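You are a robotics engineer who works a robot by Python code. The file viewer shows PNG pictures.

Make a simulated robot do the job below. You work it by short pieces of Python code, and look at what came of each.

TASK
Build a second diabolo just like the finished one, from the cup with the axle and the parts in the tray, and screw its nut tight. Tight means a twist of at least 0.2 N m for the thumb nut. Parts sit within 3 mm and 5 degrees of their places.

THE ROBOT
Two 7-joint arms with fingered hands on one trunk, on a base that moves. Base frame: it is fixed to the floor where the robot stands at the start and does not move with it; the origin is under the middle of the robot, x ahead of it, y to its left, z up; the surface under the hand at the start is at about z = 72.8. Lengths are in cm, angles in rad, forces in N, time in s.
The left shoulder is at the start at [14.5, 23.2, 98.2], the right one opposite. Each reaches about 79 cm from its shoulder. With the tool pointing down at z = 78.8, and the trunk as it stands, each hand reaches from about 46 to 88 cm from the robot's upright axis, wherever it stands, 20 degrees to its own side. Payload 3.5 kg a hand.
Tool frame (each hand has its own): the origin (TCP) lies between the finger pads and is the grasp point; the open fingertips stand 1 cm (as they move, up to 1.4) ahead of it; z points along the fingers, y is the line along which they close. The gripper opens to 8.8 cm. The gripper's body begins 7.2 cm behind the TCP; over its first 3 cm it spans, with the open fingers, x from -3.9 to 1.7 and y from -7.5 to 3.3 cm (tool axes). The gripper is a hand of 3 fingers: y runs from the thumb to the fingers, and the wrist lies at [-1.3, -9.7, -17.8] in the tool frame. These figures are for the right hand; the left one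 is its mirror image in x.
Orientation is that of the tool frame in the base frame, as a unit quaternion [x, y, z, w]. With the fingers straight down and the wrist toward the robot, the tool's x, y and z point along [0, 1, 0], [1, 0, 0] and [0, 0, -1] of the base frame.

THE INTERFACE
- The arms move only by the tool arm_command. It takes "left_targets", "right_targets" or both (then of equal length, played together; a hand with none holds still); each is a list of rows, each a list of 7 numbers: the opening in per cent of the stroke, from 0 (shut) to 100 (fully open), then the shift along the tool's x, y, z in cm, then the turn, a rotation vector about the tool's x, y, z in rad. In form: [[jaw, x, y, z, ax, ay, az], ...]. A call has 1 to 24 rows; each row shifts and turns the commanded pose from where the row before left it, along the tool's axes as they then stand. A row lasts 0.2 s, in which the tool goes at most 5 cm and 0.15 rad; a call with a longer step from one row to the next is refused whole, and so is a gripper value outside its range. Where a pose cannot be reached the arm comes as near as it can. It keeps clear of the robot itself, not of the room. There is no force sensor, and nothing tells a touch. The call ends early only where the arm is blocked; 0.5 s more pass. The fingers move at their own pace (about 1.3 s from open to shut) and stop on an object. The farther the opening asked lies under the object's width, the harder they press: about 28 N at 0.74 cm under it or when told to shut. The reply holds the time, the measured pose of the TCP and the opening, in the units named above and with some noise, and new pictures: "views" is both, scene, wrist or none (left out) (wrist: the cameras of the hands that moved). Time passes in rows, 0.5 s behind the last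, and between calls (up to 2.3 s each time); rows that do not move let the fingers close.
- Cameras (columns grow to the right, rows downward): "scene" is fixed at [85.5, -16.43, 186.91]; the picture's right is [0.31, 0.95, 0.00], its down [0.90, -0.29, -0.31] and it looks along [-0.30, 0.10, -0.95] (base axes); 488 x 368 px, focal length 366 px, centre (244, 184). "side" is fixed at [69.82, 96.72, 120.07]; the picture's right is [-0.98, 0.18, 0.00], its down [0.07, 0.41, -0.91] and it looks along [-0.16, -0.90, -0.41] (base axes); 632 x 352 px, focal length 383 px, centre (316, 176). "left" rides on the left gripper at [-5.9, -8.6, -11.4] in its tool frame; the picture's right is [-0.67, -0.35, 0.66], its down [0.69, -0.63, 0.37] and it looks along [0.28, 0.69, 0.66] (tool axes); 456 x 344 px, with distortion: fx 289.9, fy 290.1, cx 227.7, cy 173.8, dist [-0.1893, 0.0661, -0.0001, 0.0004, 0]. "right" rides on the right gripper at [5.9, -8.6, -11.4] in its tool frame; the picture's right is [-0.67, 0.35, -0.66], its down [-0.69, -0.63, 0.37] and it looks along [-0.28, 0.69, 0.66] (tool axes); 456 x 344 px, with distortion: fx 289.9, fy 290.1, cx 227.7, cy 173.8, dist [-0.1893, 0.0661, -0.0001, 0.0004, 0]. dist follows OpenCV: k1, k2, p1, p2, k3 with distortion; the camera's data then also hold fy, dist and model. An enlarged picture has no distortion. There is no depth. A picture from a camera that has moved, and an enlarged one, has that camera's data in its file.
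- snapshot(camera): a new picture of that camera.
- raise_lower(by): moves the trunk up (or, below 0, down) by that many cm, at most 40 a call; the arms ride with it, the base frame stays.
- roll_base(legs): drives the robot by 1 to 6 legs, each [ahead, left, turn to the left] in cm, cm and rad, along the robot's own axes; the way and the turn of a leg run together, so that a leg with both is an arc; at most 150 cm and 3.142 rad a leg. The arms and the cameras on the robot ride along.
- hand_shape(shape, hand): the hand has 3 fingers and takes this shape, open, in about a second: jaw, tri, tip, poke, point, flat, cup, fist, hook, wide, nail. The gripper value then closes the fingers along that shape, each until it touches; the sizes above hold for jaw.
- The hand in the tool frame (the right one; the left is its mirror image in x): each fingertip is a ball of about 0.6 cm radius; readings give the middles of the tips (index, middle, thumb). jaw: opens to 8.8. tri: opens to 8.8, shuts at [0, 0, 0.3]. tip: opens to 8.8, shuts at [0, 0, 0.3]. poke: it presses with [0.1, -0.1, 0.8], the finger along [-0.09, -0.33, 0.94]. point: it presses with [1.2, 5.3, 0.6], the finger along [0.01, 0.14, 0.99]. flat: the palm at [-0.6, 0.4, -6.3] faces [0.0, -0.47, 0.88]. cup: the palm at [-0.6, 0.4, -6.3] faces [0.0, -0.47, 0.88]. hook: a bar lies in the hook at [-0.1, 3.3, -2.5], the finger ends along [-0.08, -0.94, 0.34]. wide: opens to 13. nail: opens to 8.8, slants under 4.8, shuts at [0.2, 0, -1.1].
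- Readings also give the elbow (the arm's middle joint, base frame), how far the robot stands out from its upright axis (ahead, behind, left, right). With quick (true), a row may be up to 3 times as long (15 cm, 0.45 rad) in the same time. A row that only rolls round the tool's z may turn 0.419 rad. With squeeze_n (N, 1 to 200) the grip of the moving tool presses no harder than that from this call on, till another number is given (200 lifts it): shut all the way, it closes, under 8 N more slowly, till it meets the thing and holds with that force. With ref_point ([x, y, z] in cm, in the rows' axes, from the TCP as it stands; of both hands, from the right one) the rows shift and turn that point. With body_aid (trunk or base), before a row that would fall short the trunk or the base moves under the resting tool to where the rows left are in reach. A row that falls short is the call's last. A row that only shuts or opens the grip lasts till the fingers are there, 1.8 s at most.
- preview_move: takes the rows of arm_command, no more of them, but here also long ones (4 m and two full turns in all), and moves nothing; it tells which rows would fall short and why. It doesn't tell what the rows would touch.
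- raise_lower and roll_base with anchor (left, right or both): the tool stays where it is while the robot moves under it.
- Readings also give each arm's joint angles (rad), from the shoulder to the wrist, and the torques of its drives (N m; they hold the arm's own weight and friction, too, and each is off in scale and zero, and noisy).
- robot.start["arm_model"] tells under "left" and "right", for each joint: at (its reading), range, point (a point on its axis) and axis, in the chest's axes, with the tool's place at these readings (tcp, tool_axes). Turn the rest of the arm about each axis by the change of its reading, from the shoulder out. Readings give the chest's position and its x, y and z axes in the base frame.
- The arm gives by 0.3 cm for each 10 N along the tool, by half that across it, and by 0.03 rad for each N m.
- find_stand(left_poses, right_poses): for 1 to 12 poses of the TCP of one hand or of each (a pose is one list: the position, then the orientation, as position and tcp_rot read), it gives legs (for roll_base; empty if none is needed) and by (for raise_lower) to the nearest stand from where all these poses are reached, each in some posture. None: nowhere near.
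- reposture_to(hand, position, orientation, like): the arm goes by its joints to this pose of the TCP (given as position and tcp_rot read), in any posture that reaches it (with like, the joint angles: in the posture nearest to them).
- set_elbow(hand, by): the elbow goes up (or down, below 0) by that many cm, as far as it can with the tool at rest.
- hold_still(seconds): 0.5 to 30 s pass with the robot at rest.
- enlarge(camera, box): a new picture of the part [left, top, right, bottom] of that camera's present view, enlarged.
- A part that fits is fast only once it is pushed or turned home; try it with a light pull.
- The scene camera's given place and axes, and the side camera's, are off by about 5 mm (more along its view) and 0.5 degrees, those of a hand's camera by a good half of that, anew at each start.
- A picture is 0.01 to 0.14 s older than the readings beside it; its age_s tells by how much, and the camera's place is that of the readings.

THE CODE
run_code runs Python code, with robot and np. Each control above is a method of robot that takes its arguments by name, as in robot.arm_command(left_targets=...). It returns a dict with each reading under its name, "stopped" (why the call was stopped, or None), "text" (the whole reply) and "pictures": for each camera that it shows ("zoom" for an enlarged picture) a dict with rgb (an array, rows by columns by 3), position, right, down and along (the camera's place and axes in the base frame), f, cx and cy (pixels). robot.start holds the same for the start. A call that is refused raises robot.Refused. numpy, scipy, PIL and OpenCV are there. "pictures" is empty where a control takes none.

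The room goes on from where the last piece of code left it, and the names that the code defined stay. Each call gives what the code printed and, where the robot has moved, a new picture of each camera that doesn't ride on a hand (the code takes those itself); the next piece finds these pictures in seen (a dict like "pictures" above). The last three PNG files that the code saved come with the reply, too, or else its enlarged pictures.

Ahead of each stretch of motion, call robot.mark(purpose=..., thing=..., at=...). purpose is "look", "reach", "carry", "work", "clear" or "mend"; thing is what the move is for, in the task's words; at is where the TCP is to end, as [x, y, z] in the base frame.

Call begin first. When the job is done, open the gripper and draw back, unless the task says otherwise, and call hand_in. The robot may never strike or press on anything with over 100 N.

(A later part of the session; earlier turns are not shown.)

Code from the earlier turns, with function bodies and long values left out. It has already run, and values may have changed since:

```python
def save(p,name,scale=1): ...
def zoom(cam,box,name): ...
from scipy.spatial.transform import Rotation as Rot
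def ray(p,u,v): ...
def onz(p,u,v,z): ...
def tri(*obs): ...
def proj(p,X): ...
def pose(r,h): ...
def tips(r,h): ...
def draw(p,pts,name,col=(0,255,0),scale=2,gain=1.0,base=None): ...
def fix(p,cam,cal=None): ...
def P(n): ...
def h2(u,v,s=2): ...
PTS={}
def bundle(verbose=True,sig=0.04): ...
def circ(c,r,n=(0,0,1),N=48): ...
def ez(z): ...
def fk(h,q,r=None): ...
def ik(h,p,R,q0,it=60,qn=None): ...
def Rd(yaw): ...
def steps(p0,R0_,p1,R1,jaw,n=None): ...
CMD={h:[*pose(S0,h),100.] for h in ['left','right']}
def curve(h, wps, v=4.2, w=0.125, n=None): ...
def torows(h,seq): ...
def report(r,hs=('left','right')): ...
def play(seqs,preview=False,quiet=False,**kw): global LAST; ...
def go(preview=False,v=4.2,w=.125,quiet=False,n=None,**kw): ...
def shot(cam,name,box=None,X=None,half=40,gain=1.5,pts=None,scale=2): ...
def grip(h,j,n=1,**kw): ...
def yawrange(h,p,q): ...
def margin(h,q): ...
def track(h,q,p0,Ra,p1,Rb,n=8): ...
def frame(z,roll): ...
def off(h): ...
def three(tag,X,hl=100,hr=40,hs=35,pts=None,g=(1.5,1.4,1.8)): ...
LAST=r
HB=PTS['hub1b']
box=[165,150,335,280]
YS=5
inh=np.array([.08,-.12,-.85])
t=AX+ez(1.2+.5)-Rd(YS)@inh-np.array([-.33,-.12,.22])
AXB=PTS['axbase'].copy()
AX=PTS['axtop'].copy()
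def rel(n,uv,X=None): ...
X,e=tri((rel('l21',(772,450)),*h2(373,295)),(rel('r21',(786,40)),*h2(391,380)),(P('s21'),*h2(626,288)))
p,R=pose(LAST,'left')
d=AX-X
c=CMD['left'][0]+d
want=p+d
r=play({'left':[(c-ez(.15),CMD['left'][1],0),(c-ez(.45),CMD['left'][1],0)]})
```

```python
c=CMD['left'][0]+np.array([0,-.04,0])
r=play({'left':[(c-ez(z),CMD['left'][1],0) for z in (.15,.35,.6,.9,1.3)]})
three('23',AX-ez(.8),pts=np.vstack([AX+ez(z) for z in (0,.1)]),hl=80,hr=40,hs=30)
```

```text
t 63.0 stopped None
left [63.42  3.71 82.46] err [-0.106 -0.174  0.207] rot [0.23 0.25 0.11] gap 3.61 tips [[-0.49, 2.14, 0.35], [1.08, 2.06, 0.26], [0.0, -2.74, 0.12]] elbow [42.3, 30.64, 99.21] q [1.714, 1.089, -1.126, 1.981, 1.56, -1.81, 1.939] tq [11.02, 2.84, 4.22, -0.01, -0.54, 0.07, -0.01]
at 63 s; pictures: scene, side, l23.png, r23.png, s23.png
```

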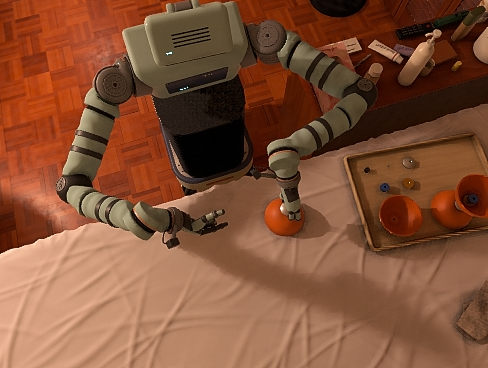

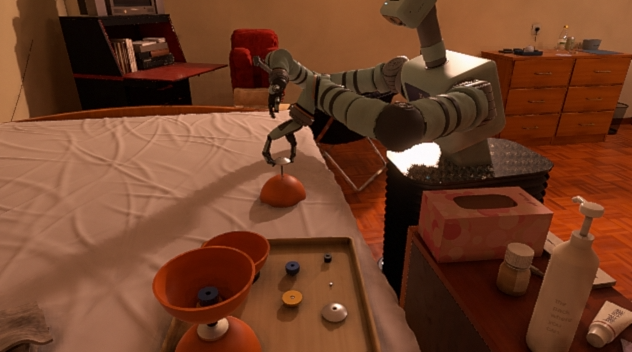

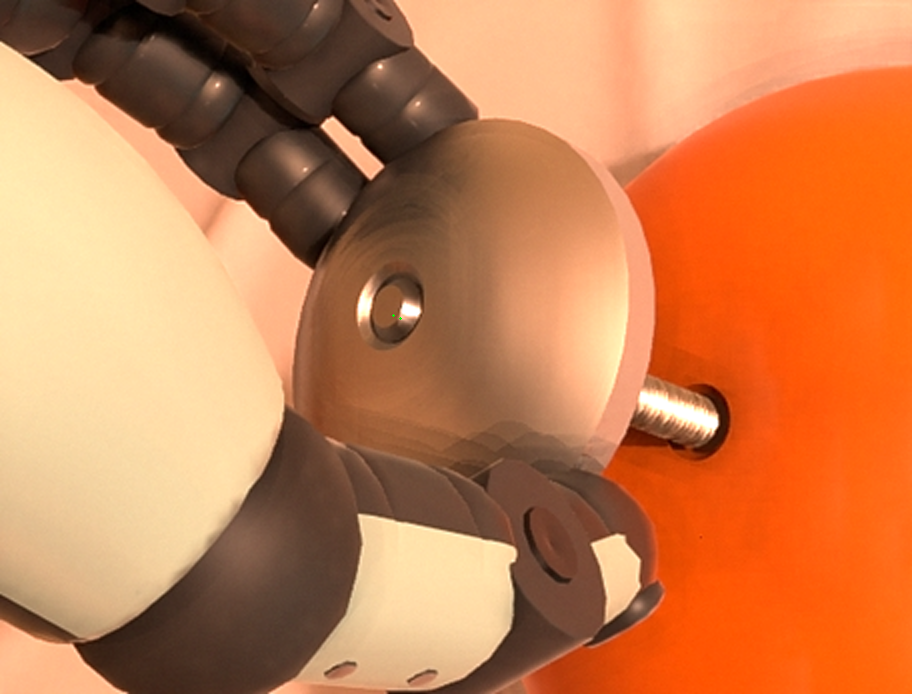

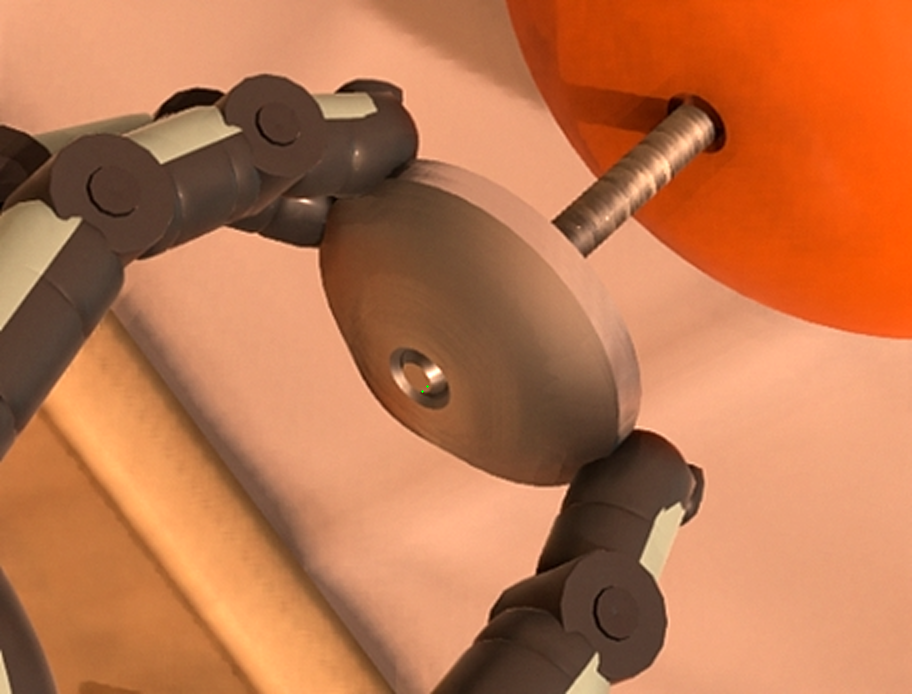

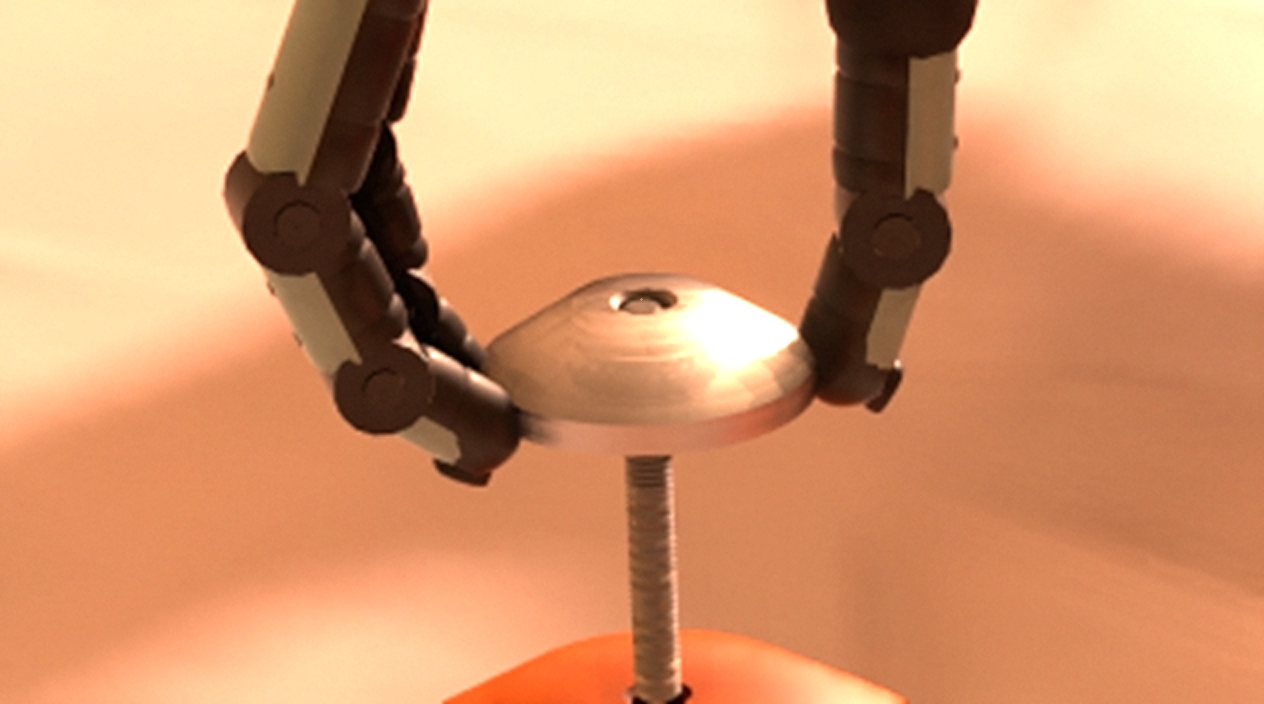

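```python
c=CMD['left'][0]+np.array([0,.03,0])
r=go(left=[(c-ez(3.85),None,0)],v=1.0)
shot('side','s24a',X=AXB+ez(1.5),half=35,gain=1.6)
robot.mark(purpose='clear',thing='hub',at=[AX[0],AX[1],86])
r=grip('left',62)
shot('side','s24',X=AXB+ez(1.5),half=35,gain=1.6);shot('right','r24',X=AXB+ez(2),half=45)
```

```text
t 64.4 stopped None
left [63.45  3.74 78.83] err [-0.076 -0.174  0.427] rot [0.24 0.09 0.11] gap 3.61 tips [[-0.49, 2.14, 0.35], [1.08, 2.06, 0.26], [0.0, -2.74, 0.12]] elbow [41.98, 30.44, 96.74] q [1.635, 1.066, -1.147, 1.984, 1.445, -1.758, 1.941] tq [9.28, 3.33, 3.37, 0.19, 0.25, 0.11, -0.01]
t 65.6 stopped None
left [63.4   3.72 78.64] err [-0.126 -0.194  0.237] rot [0.07 0.25 0.11] gap 5.34 tips [[-0.49, 3.23, 0.29], [1.01, 3.39, 0.3], [0.04, -3.33, 0.15]] elbow [42.31, 30.65, 96.82] q [1.634, 1.066, -1.148, 1.983, 1.443, -1.756, 1.941] tq [11.31, 3.43, 4.08, 0.36, -0.43, 0.1, -0.03]
at 66 s; pictures: scene, side, s24a.png, s24.png, r24.png
```

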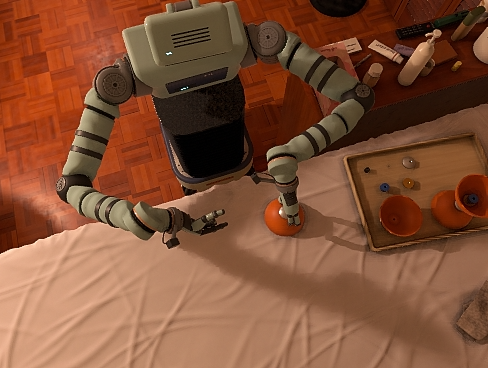

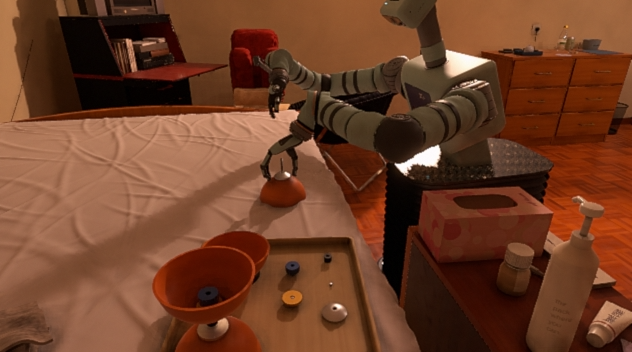

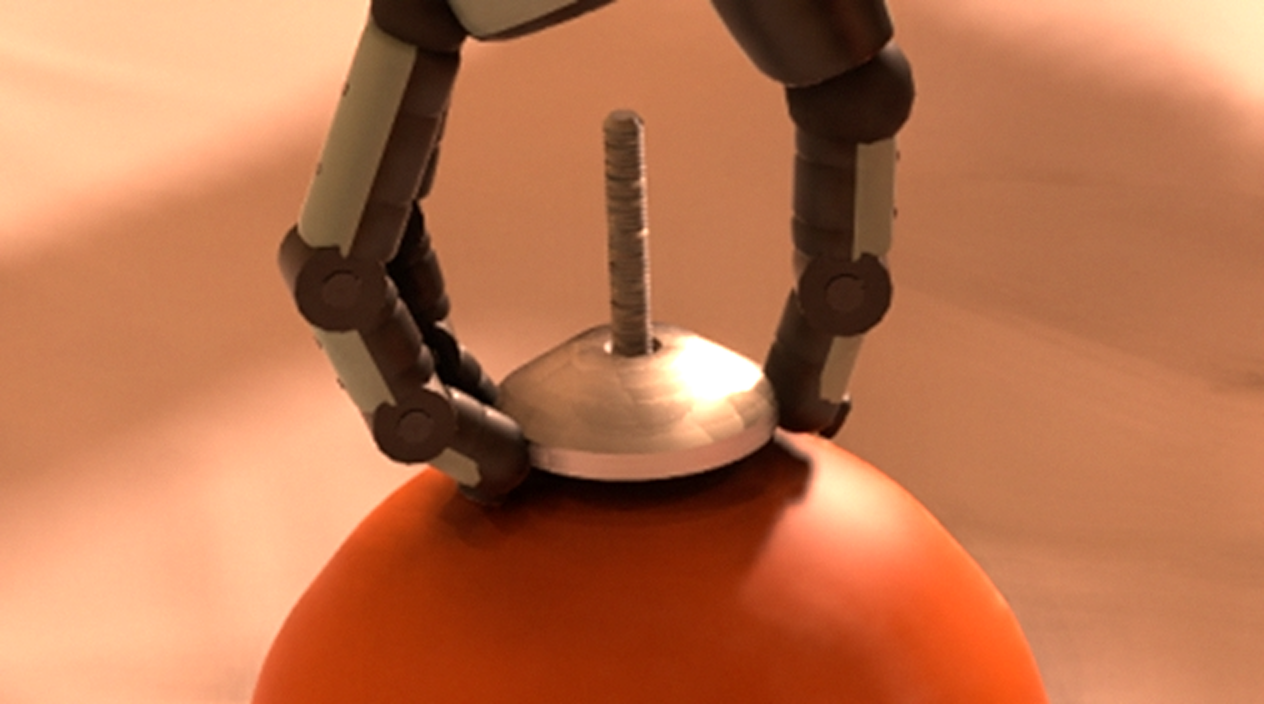

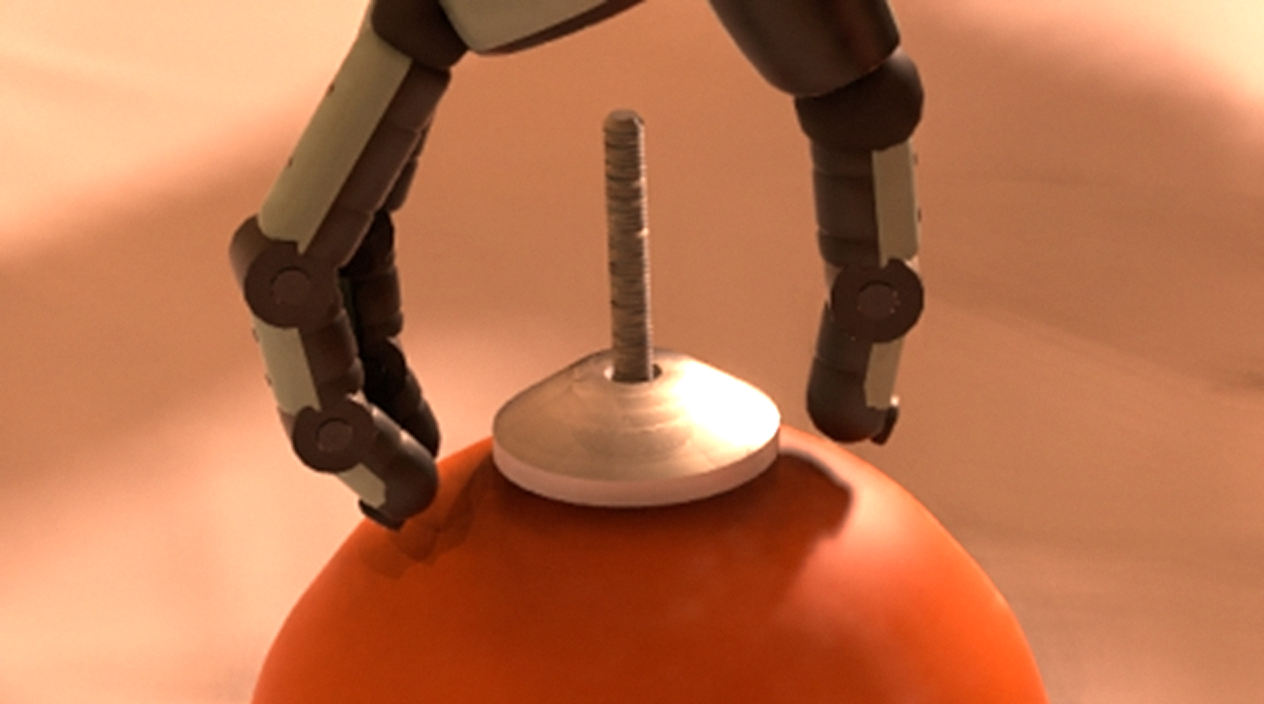

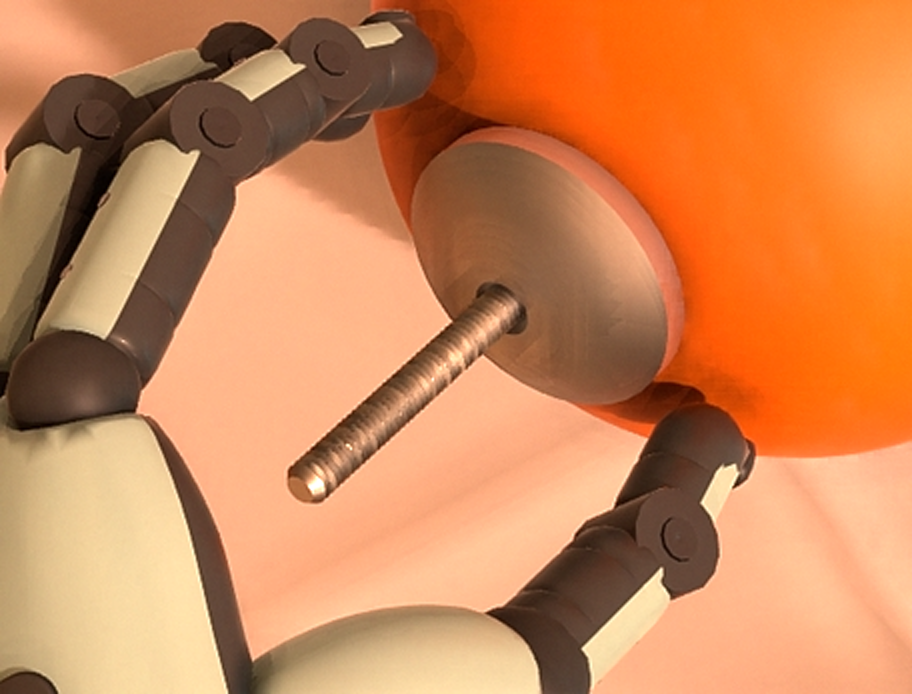

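```python
SP=PTS['spacer'];Y2=20
print('hub top',tri((rel('r24',(303,484),AX),*h2(501,309)),(P('s24'),*h2(632,372))))
robot.mark(purpose='reach',thing='spacer',at=[SP[0],SP[1],73.9])
g=np.array([SP[0],SP[1],SP[2]-1.2+.72+.32])-Rd(Y2)@np.array([.15,-.1,0]);c=g-np.array([-.22,0,.2])
p=CMD['left'][0]
r=go(left=[(p+ez(5.5),None,62),(p+np.array([-.5,3,7.5]),Rd(8),58),([c[0]+.5,c[1]-4,80],Rd(Y2-2),40),(c+ez(2.6),Rd(Y2),36)])
print(g,pose(r,'left')[0]-g)
three('25',SP+ez(1),pts=np.vstack([SP,tips(r,'left')]),hl=80,hr=30,hs=40)
```

```text
r24 shift [-0.18   0.009  0.048]
hub top (array([63.21 ,  3.933, 79.327]), array([0.04, 0.04]))
t 68.5 stopped None
left [57.36 34.73 76.64] err [-0.068 -0.04   0.286] rot [-0.06  0.32  0.11] gap 3.18 tips [[-0.5, 2.12, 0.29], [0.87, 2.16, 0.27], [0.03, -2.21, 0.18]] elbow [22.3, 42.31, 104.83] q [1.18, 1.894, -1.077, 2.021, 1.346, -0.97, 1.436] tq [5.58, 6.8, 4.01, -0.69, -0.38, 0.15, 0.03]
[57.208 34.77  73.954] [ 0.152 -0.04   2.686]
at 68 s; pictures: scene, side, l25.png, r25.png, s25.png
```

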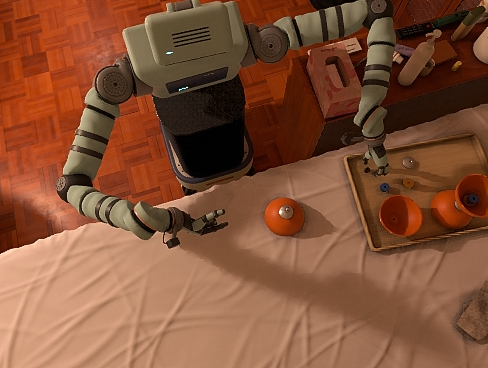

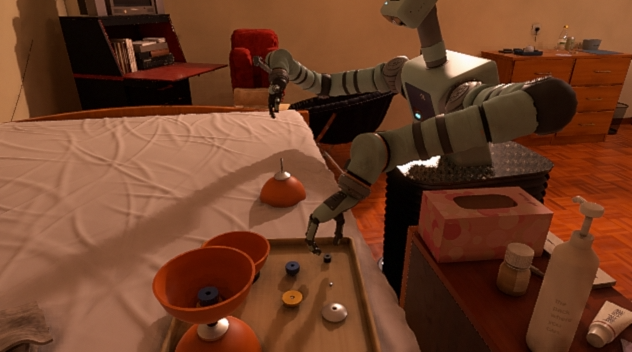

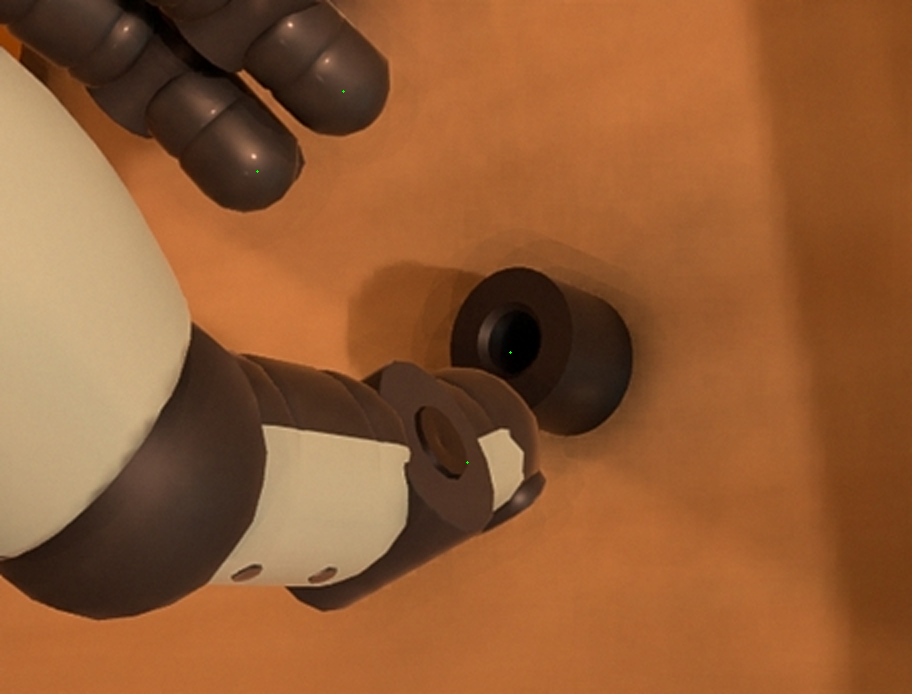

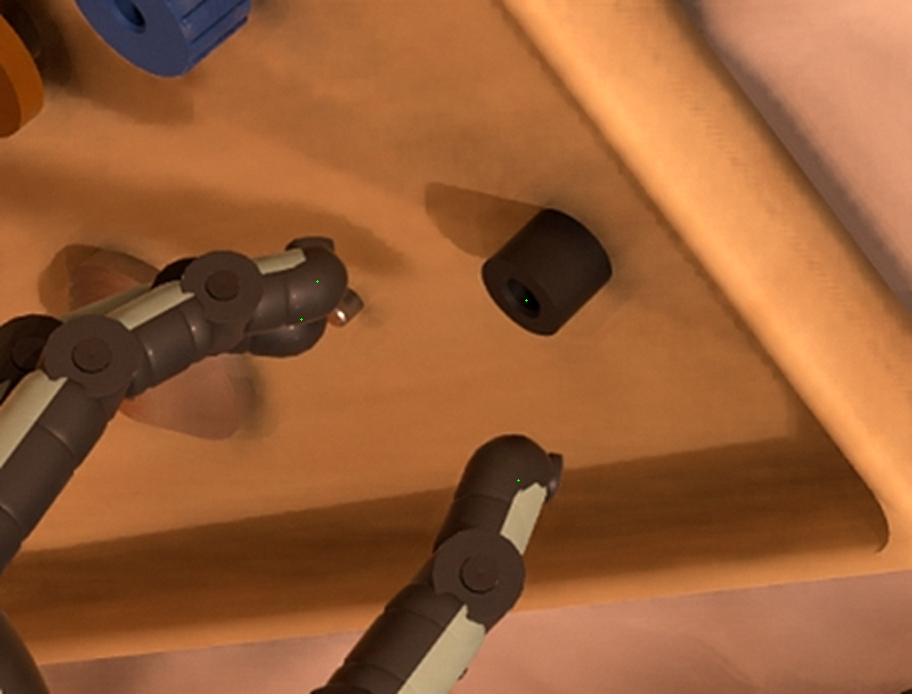

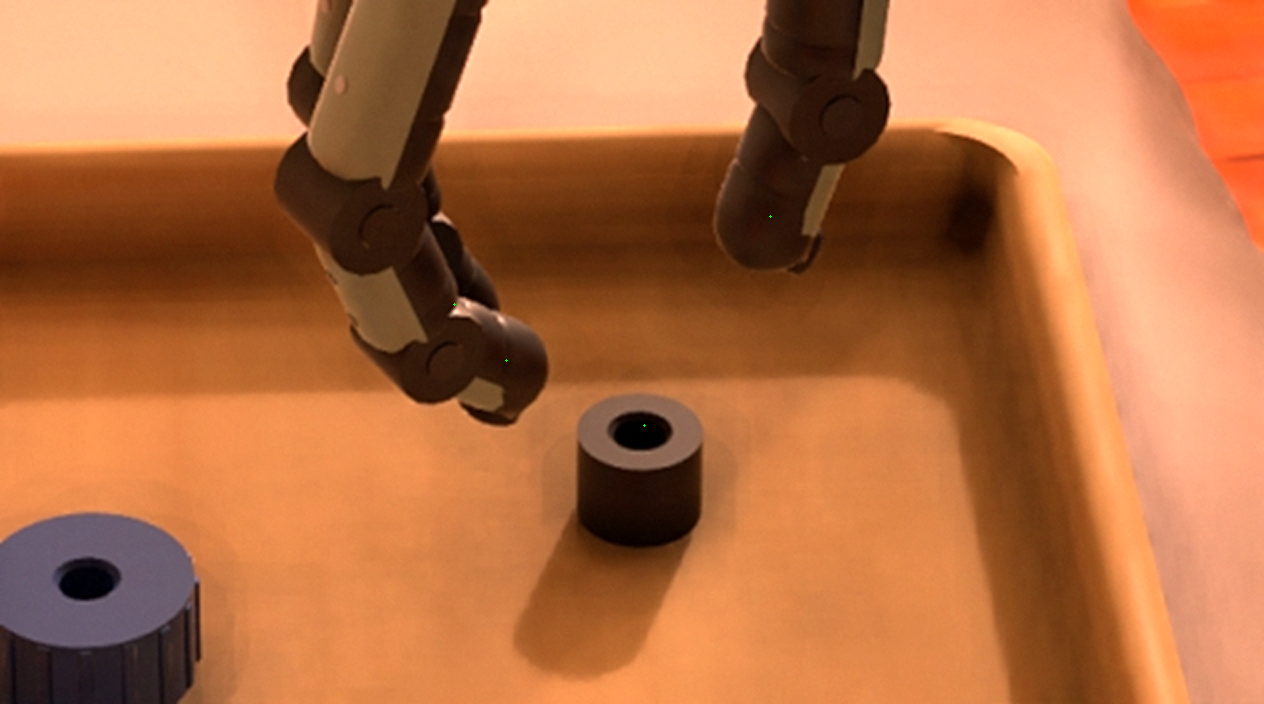

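```python
SP,e=tri((P('l25'),*h2(510,341)),(P('s25'),*h2(640,431)),(P('r25'),*h2(521,297)));print(SP,e)
g=np.array([SP[0],SP[1],72.93+1.08])-Rd(Y2)@np.array([.15,-.1,0]);c=g-off('left')+ez(.05)
r=go(left=[(c+ez(1.6),None,36),(c,None,36)],v=1.2);print(pose(r,'left')[0]-g)
r=grip('left',0,squeeze_n=6)
robot.mark(purpose='carry',thing='spacer',at=[AX[0],AX[1],80.4])
c=CMD['left'][0]
r=play({'left':[(c+ez(z),CMD['left'][1],0) for z in (.4,1,1.7)]})
three('26',SP+ez(1.2),pts=np.vstack([SP+ez(1.7),tips(r,'left')]),hl=60,hr=30,hs=30)
```

```text
[57.151 34.903 74.095] [0.05  0.041 0.035]
t 69.7 stopped None
left [57.28 34.83 74.13] err [-0.084 -0.007  0.356] rot [-0.06  0.32  0.11] gap 3.22 tips [[-0.51, 2.15, 0.32], [0.87, 2.16, 0.27], [0.03, -2.21, 0.18]] elbow [22.9, 42.51, 104.19] q [1.133, 1.864, -1.098, 2.019, 1.244, -0.929, 1.492] tq [5.23, 6.97, 3.82, -0.46, -0.36, 0.25, 0.04]
[-0.016  0.034  0.12 ]
t 71.2 stopped None
left [57.28 34.83 74.14] err [-0.084 -0.007  0.366] rot [0.04 0.25 0.11] gap 0.99 tips [[-0.51, 0.97, 0.3], [0.94, 0.93, 0.26], [0.02, -1.19, 0.2]] elbow [22.9, 42.51, 104.19] q [1.133, 1.864, -1.098, 2.019, 1.244, -0.93, 1.492] tq [4.96, 7.31, 3.73, -0.69, -0.4, 0.06, 0.03]
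t 72.2 stopped None
left [57.13 34.79 75.78] err [-0.234 -0.047  0.306] rot [0.04 0.25 0.2 ] gap 0.85 tips [[-0.56, 0.83, 0.51], [0.99, 0.98, 0.27], [0.04, -1.21, 0.27]] elbow [22.6, 42.27, 104.73] q [1.154, 1.89, -1.079, 2.026, 1.307, -0.951, 1.459] tq [5.74, 7.38, 3.84, -0.53, -0.18, 0.22, -0.02]
at 72 s; pictures: scene, side, l26.png, r26.png, s26.png
```

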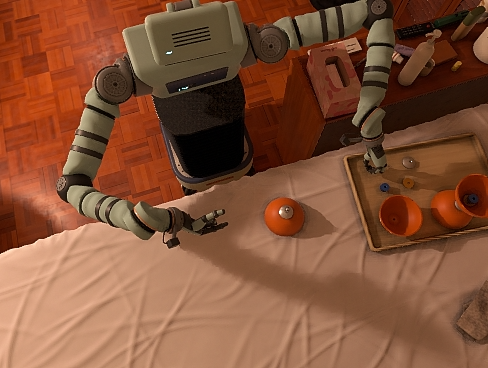

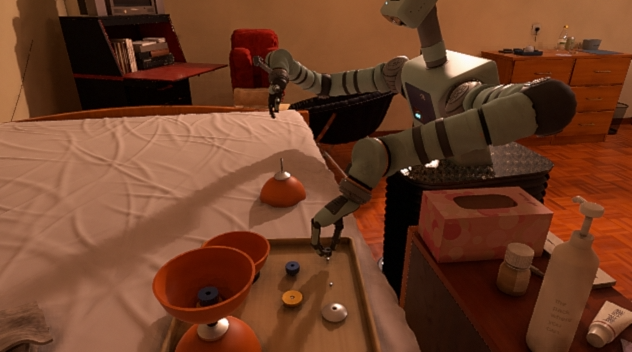

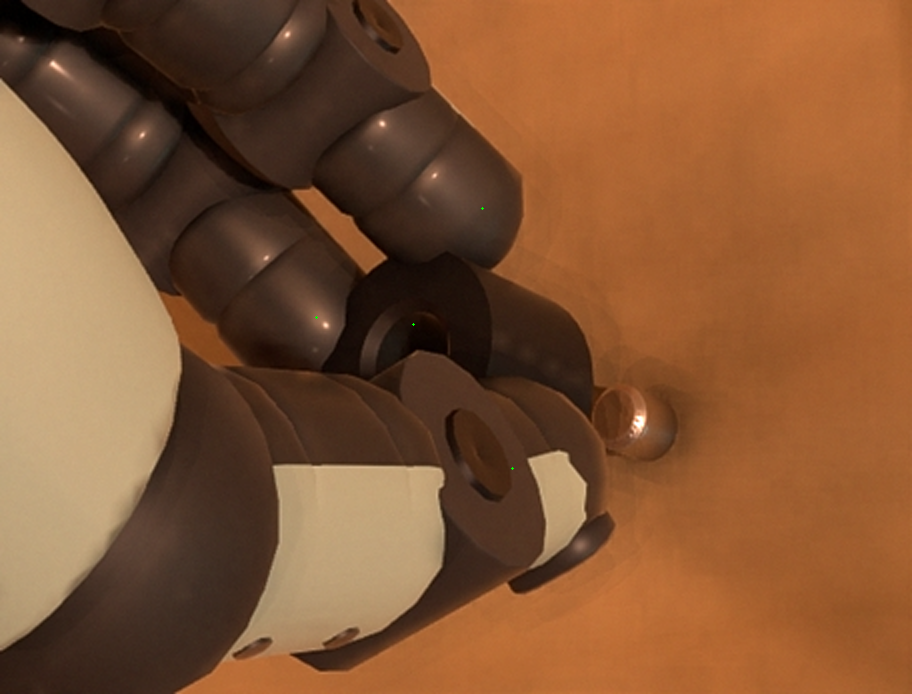

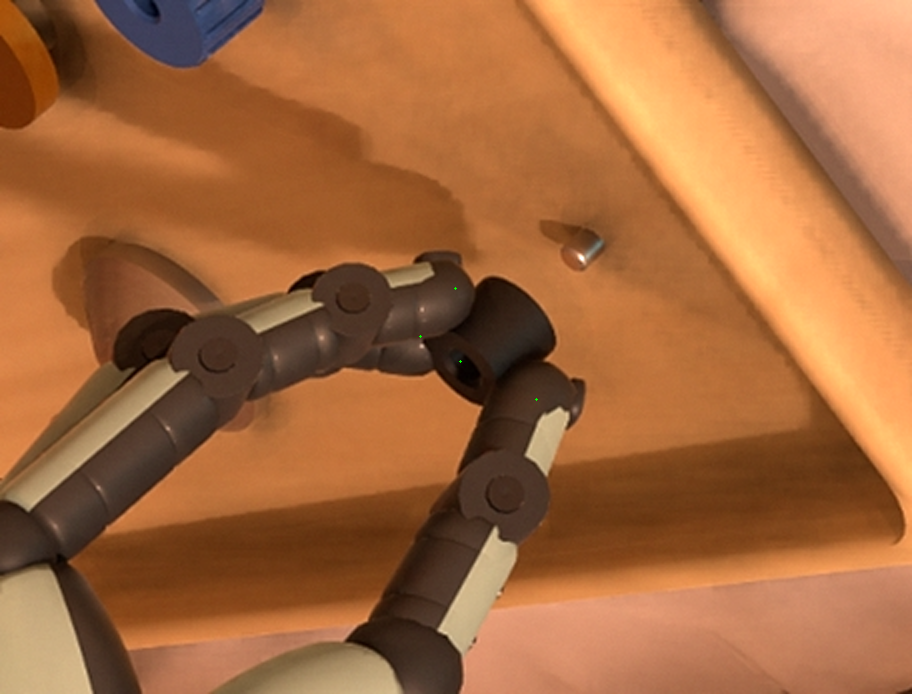

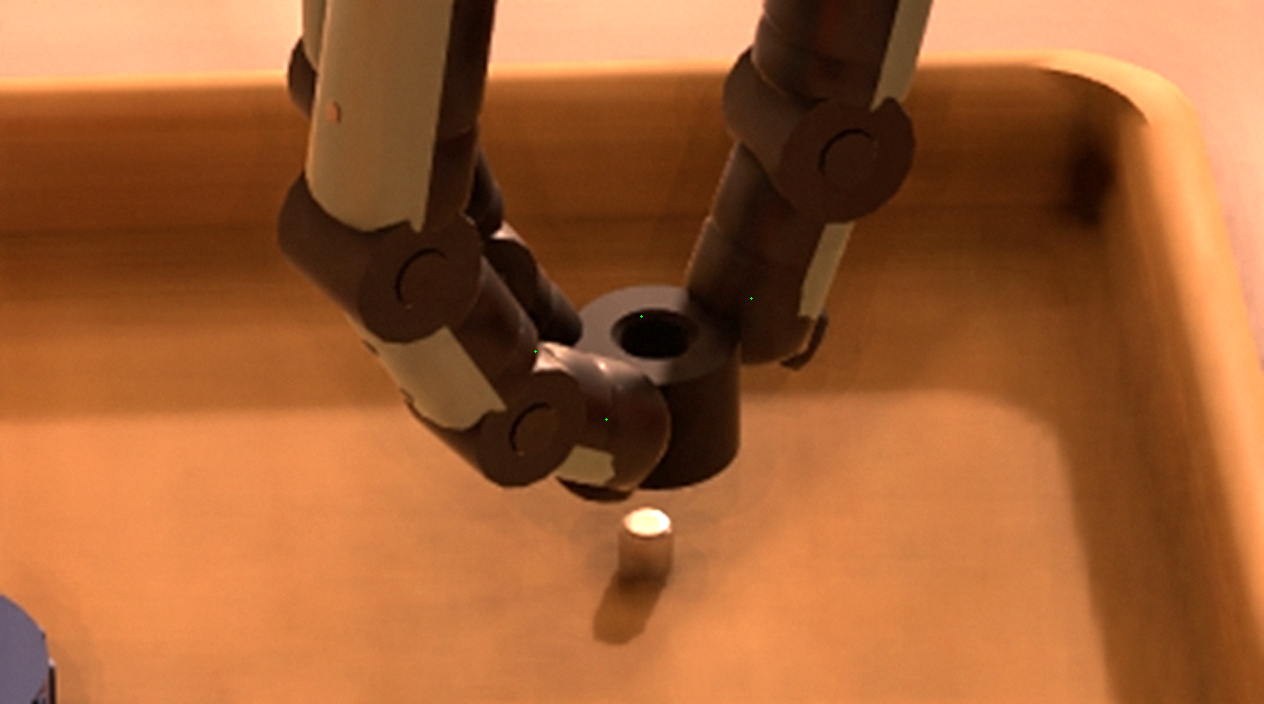

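```python
X,e=tri((P('l26'),*h2(404,350)),(P('s26'),*h2(655,335)),(P('r26'),*h2(464,369)));p,R=pose(LAST,'left');print(X,e,R.T@(X-p))
for n,obs in dict(index=[('l26',437,185),('r26',438,298)],middle=[('l26',293,298),('s26',612,428)],thumb=[('s26',746,305),('r26',531,402)]).items():
    T,e=tri(*[(P(a),*h2(u,v)) for a,u,v in obs]);print(n,R.T@(T-p),e)
```

```text
[57.026 35.092 75.722] [0.017 0.035 0.044] [0.319 0.007 0.059]
index [-0.499  0.953  0.202] [0.062 0.062]
middle [1.123 1.119 0.194] [0.107 0.107]
thumb [ 0.138 -1.138  0.246] [0.045 0.045]
at 72 s; pictures: none, as the robot has not moved
```

```python
inh=np.array([.3,0,.06])
t=AX+ez(1.2+.4)-Rd(YS)@inh-np.array([-.1,-.15,.3])
r=go(left=[([57.6,32,80.5],Rd(19),0),([t[0]-.2,t[1]+2.5,86.5],Rd(YS+1),0),(t,Rd(YS),0)],v=3.2)
p,R=pose(r,'left');X=p+R@inh;print(X-AX)
three('27',AX+ez(.5),pts=np.vstack([AX,X,circ(X,.75,N=16),circ(X-ez(1.2),.75,N=16)]),hl=60,hr=30,hs=26)
```

```text
t 75.4 stopped None
left [63.4   3.69 84.89] err [ 0.047 -0.076  0.157] rot [ 0.08  0.08 -0.06] gap 0.86 tips [[-0.44, 0.95, 0.32], [0.9, 1.0, 0.33], [-0.06, -1.25, 0.26]] elbow [42.14, 30.35, 99.62] q [1.74, 1.091, -1.08, 1.974, 1.627, -1.862, 1.934] tq [10.59, 3.27, 4.47, 0.03, -0.51, 0.2, -0.01]
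[0.147 0.074 1.458]
at 75 s; pictures: scene, side, l27.png, r27.png, s27.png
```

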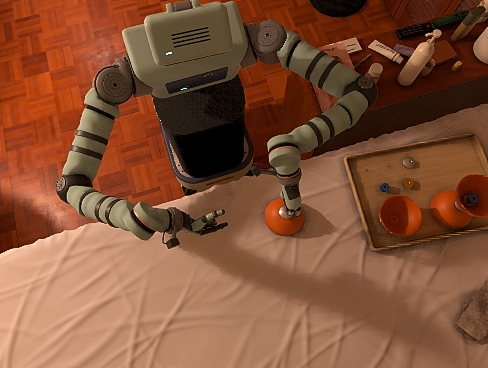

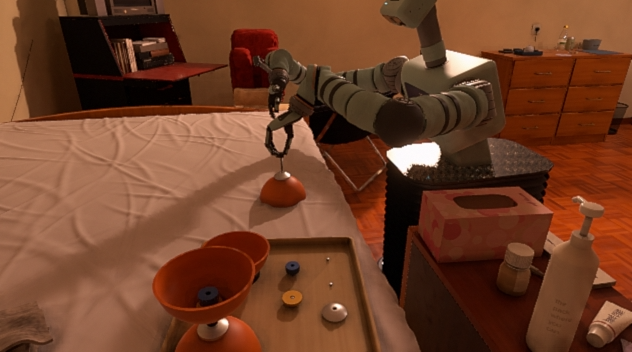

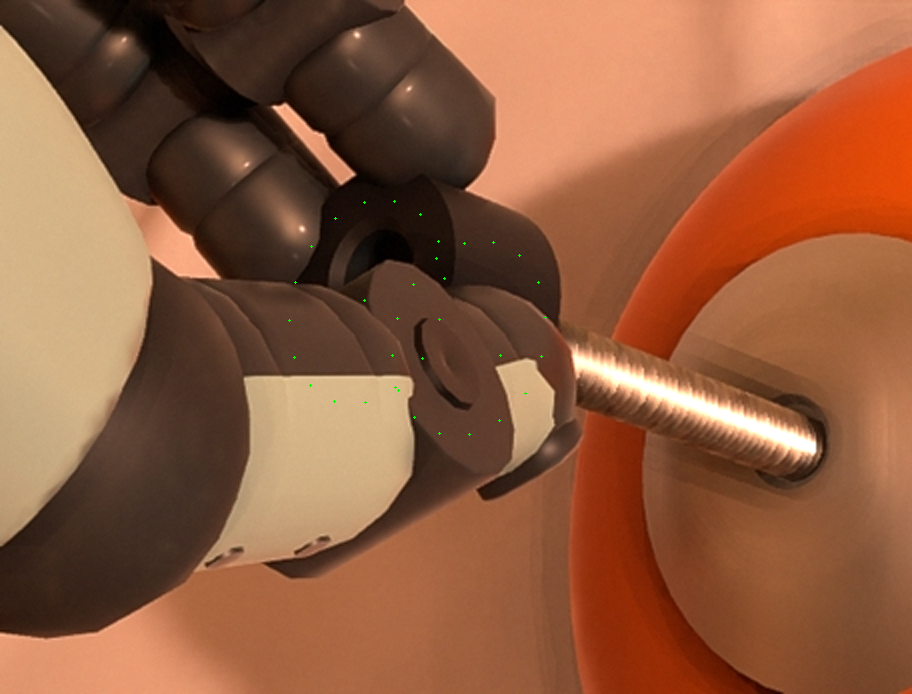

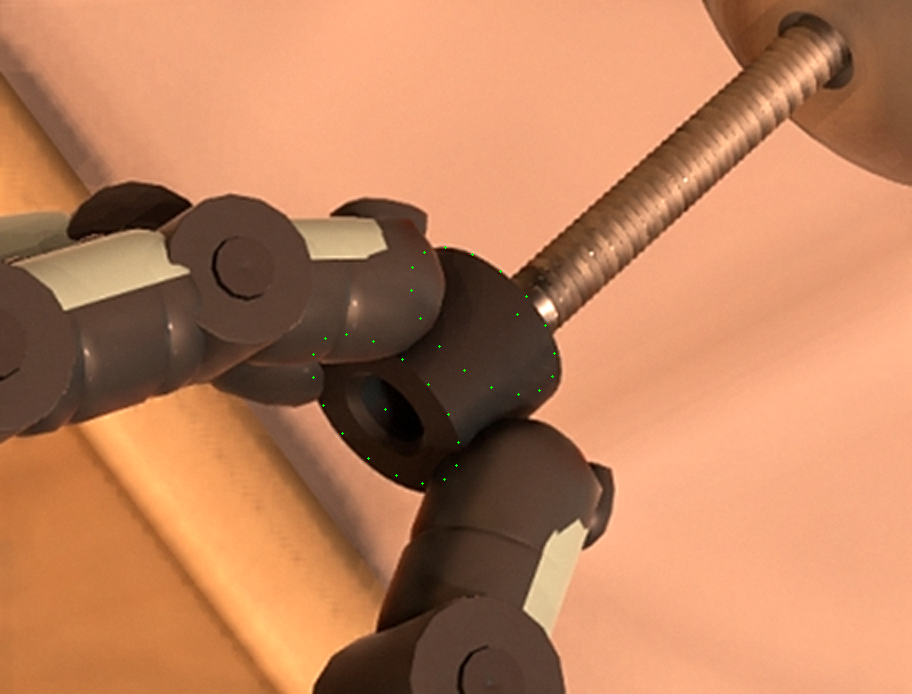

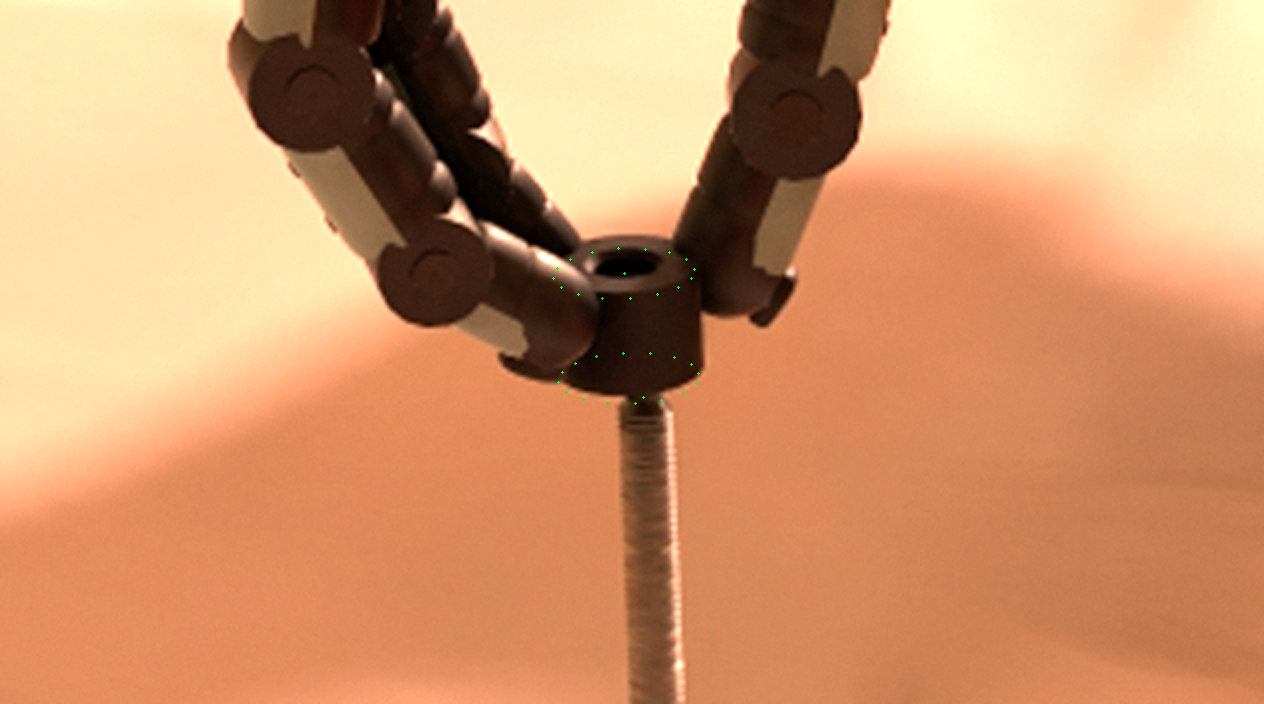

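```python
REF=AXB+ez(1.2)
X,e=tri((rel('l27',(789,441),REF),*h2(371,272)),(rel('r27',(815,50),REF),*h2(388,410)),(P('s27'),*h2(626,263)))
p,R=pose(LAST,'left');print(X-AX,e,R.T@(X-p))
d=AX-X;d[2]=0;print(d)
```

```text
l27 shift [-0.051  0.147  0.037]
r27 shift [0.046 0.029 0.031]
[0.163 0.023 1.552] [0.041 0.036 0.047] [ 0.248  0.011 -0.034]
[-0.163 -0.023  0.   ]
at 75 s; pictures: none, as the robot has not moved
```

```python
c=CMD['left'][0]+d+np.array([.03,0,0]);want=p+d
r=play({'left':[(c-ez(z),CMD['left'][1],0) for z in (.1,.3)]});print(pose(r,'left')[0]-want)
e=pose(r,'left')[0]-want;e[2]=0
if np.linalg.norm(e)<.13:
    c=c-e*.6
    r=play({'left':[(c-ez(z),CMD['left'][1],0) for z in (.5,.75,1.05,1.4,1.7)]});print(pose(r,'left')[0]-want)
three('28',AX-ez(.6),hl=60,hr=30,hs=26)
```

```text
t 76.3 stopped None
left [63.24  3.65 84.65] err [ 0.02  -0.093  0.217] rot [ 0.08  0.08 -0.06] gap 0.94 tips [[-0.44, 0.95, 0.32], [0.9, 1.0, 0.33], [-0.09, -1.17, 0.21]] elbow [42.19, 30.37, 99.48] q [1.735, 1.091, -1.084, 1.981, 1.62, -1.861, 1.941] tq [10.62, 3.2, 4.34, -0.42, -0.43, 0.14, -0.03]
[ 0.003 -0.017 -0.24 ]
t 78.1 stopped None
left [63.14  3.64 83.29] err [-0.078 -0.113  0.257] rot [-0.01  0.16 -0.06] gap 0.97 tips [[-0.44, 0.95, 0.32], [0.9, 1.0, 0.33], [-0.09, -1.17, 0.21]] elbow [41.99, 30.72, 98.9] q [1.705, 1.087, -1.091, 1.99, 1.58, -1.841, 1.944] tq [10.31, 3.64, 4.3, 0.57, -0.22, 0.02, 0.0]
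[-0.097 -0.027 -1.6  ]
at 78 s; pictures: scene, side, l28.png, r28.png, s28.png
```

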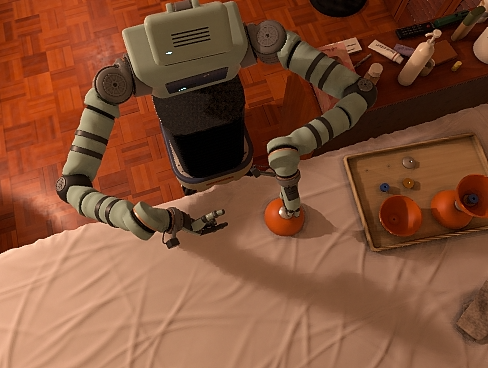

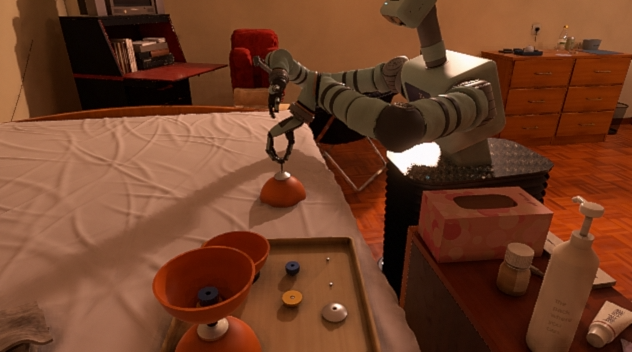

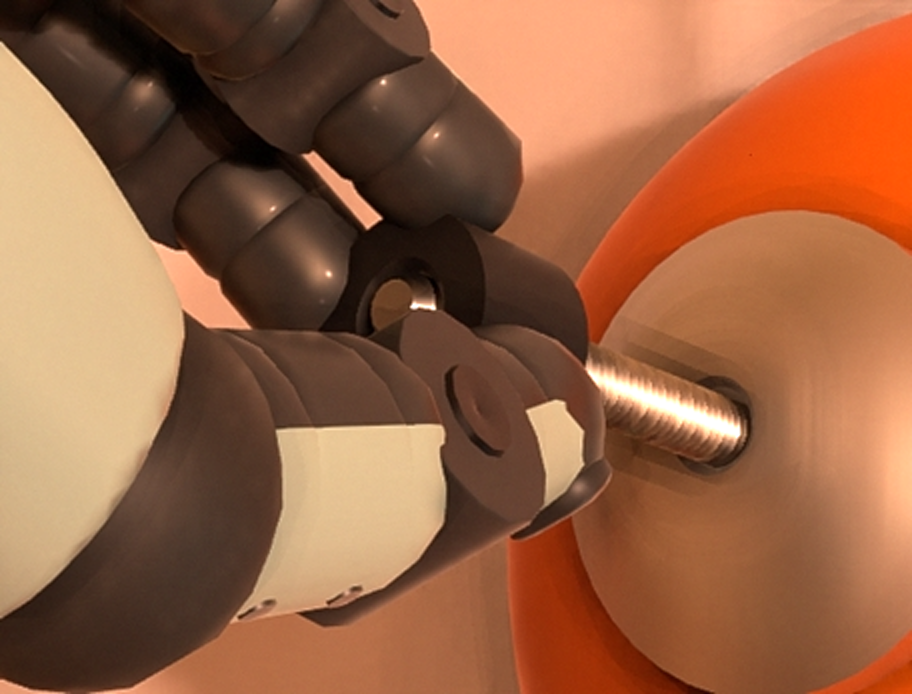

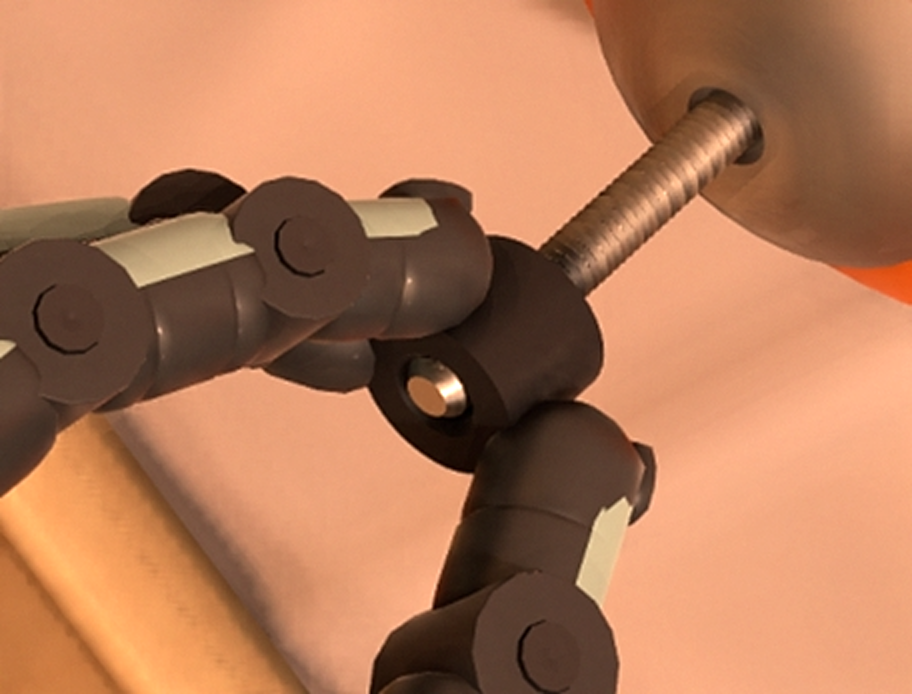

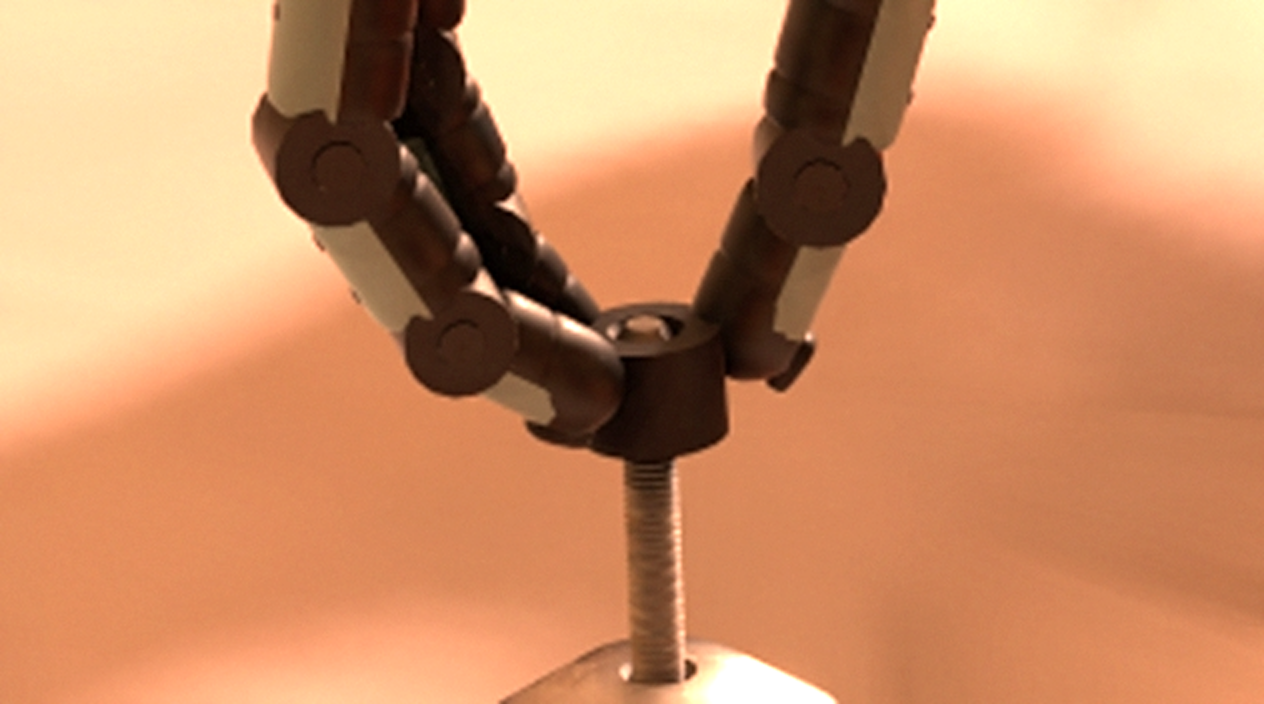

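```python
r=go(left=[(CMD['left'][0]+np.array([.04,0,-2.65]),None,0)],v=.9,quiet=True)
robot.mark(purpose='clear',thing='spacer',at=[AX[0],AX[1],86])
r=grip('left',36)
shot('side','s29',X=AXB+ez(2.5),half=30,gain=1.6)
H2=PTS['hub2'];Y3=22
RH2=Rd(Y3)@Rot.from_euler('x',-2,degrees=True).as_matrix()
robot.mark(purpose='reach',thing='second hub',at=[H2[0],H2[1],73.9])
g=np.array([H2[0],H2[1],73.95])-RH2@np.array([.15,-.15,0]);c=g-np.array([-.1,0,.28])
p=CMD['left'][0]
r=go(left=[(p+ez(3.8),None,38),(p+np.array([-.4,3,5.5]),Rd(8),42),([c[0]+.4,c[1]-4,80],Rd(Y3-2),58),(c+ez(2.4),RH2,60)])
print(g,pose(r,'left')[0]-g)
shot('left','l29',X=H2,half=90,pts=np.vstack([H2,PTS['washer'],tips(r,'left')]));shot('side','s29b',X=(H2+PTS['washer'])/2,half=55,pts=np.vstack([H2,PTS['washer'],tips(r,'left')]),gain=1.8)
```

```text
t 80.9 stopped None
left [63.12  3.66 80.58] err [-0.138 -0.093  0.197] rot [-0.01  0.16 -0.06] gap 2.78 tips [[-0.52, 2.11, 0.37], [1.04, 2.13, 0.35], [0.03, -2.17, 0.28]] elbow [42.07, 30.63, 97.22] q [1.649, 1.073, -1.105, 1.995, 1.501, -1.803, 1.943] tq [10.73, 3.3, 4.03, 0.4, -0.43, 0.09, -0.02]
t 84.4 stopped None
left [59.04 49.43 76.15] err [-0.064  0.162  0.075] rot [ 0.    0.1  -0.08] gap 5.3 tips [[-0.48, 3.18, 0.41], [0.97, 3.25, 0.45], [0.1, -3.22, 0.29]] elbow [22.09, 42.41, 104.61] q [1.035, 1.897, -1.082, 1.555, 1.665, -0.63, 0.77] tq [5.29, 10.25, 3.79, -1.34, -0.11, 0.35, 0.01]
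[59.004 49.268 73.955] [0.036 0.162 2.195]
at 84 s; pictures: scene, side, s29.png, l29.png, s29b.png
```

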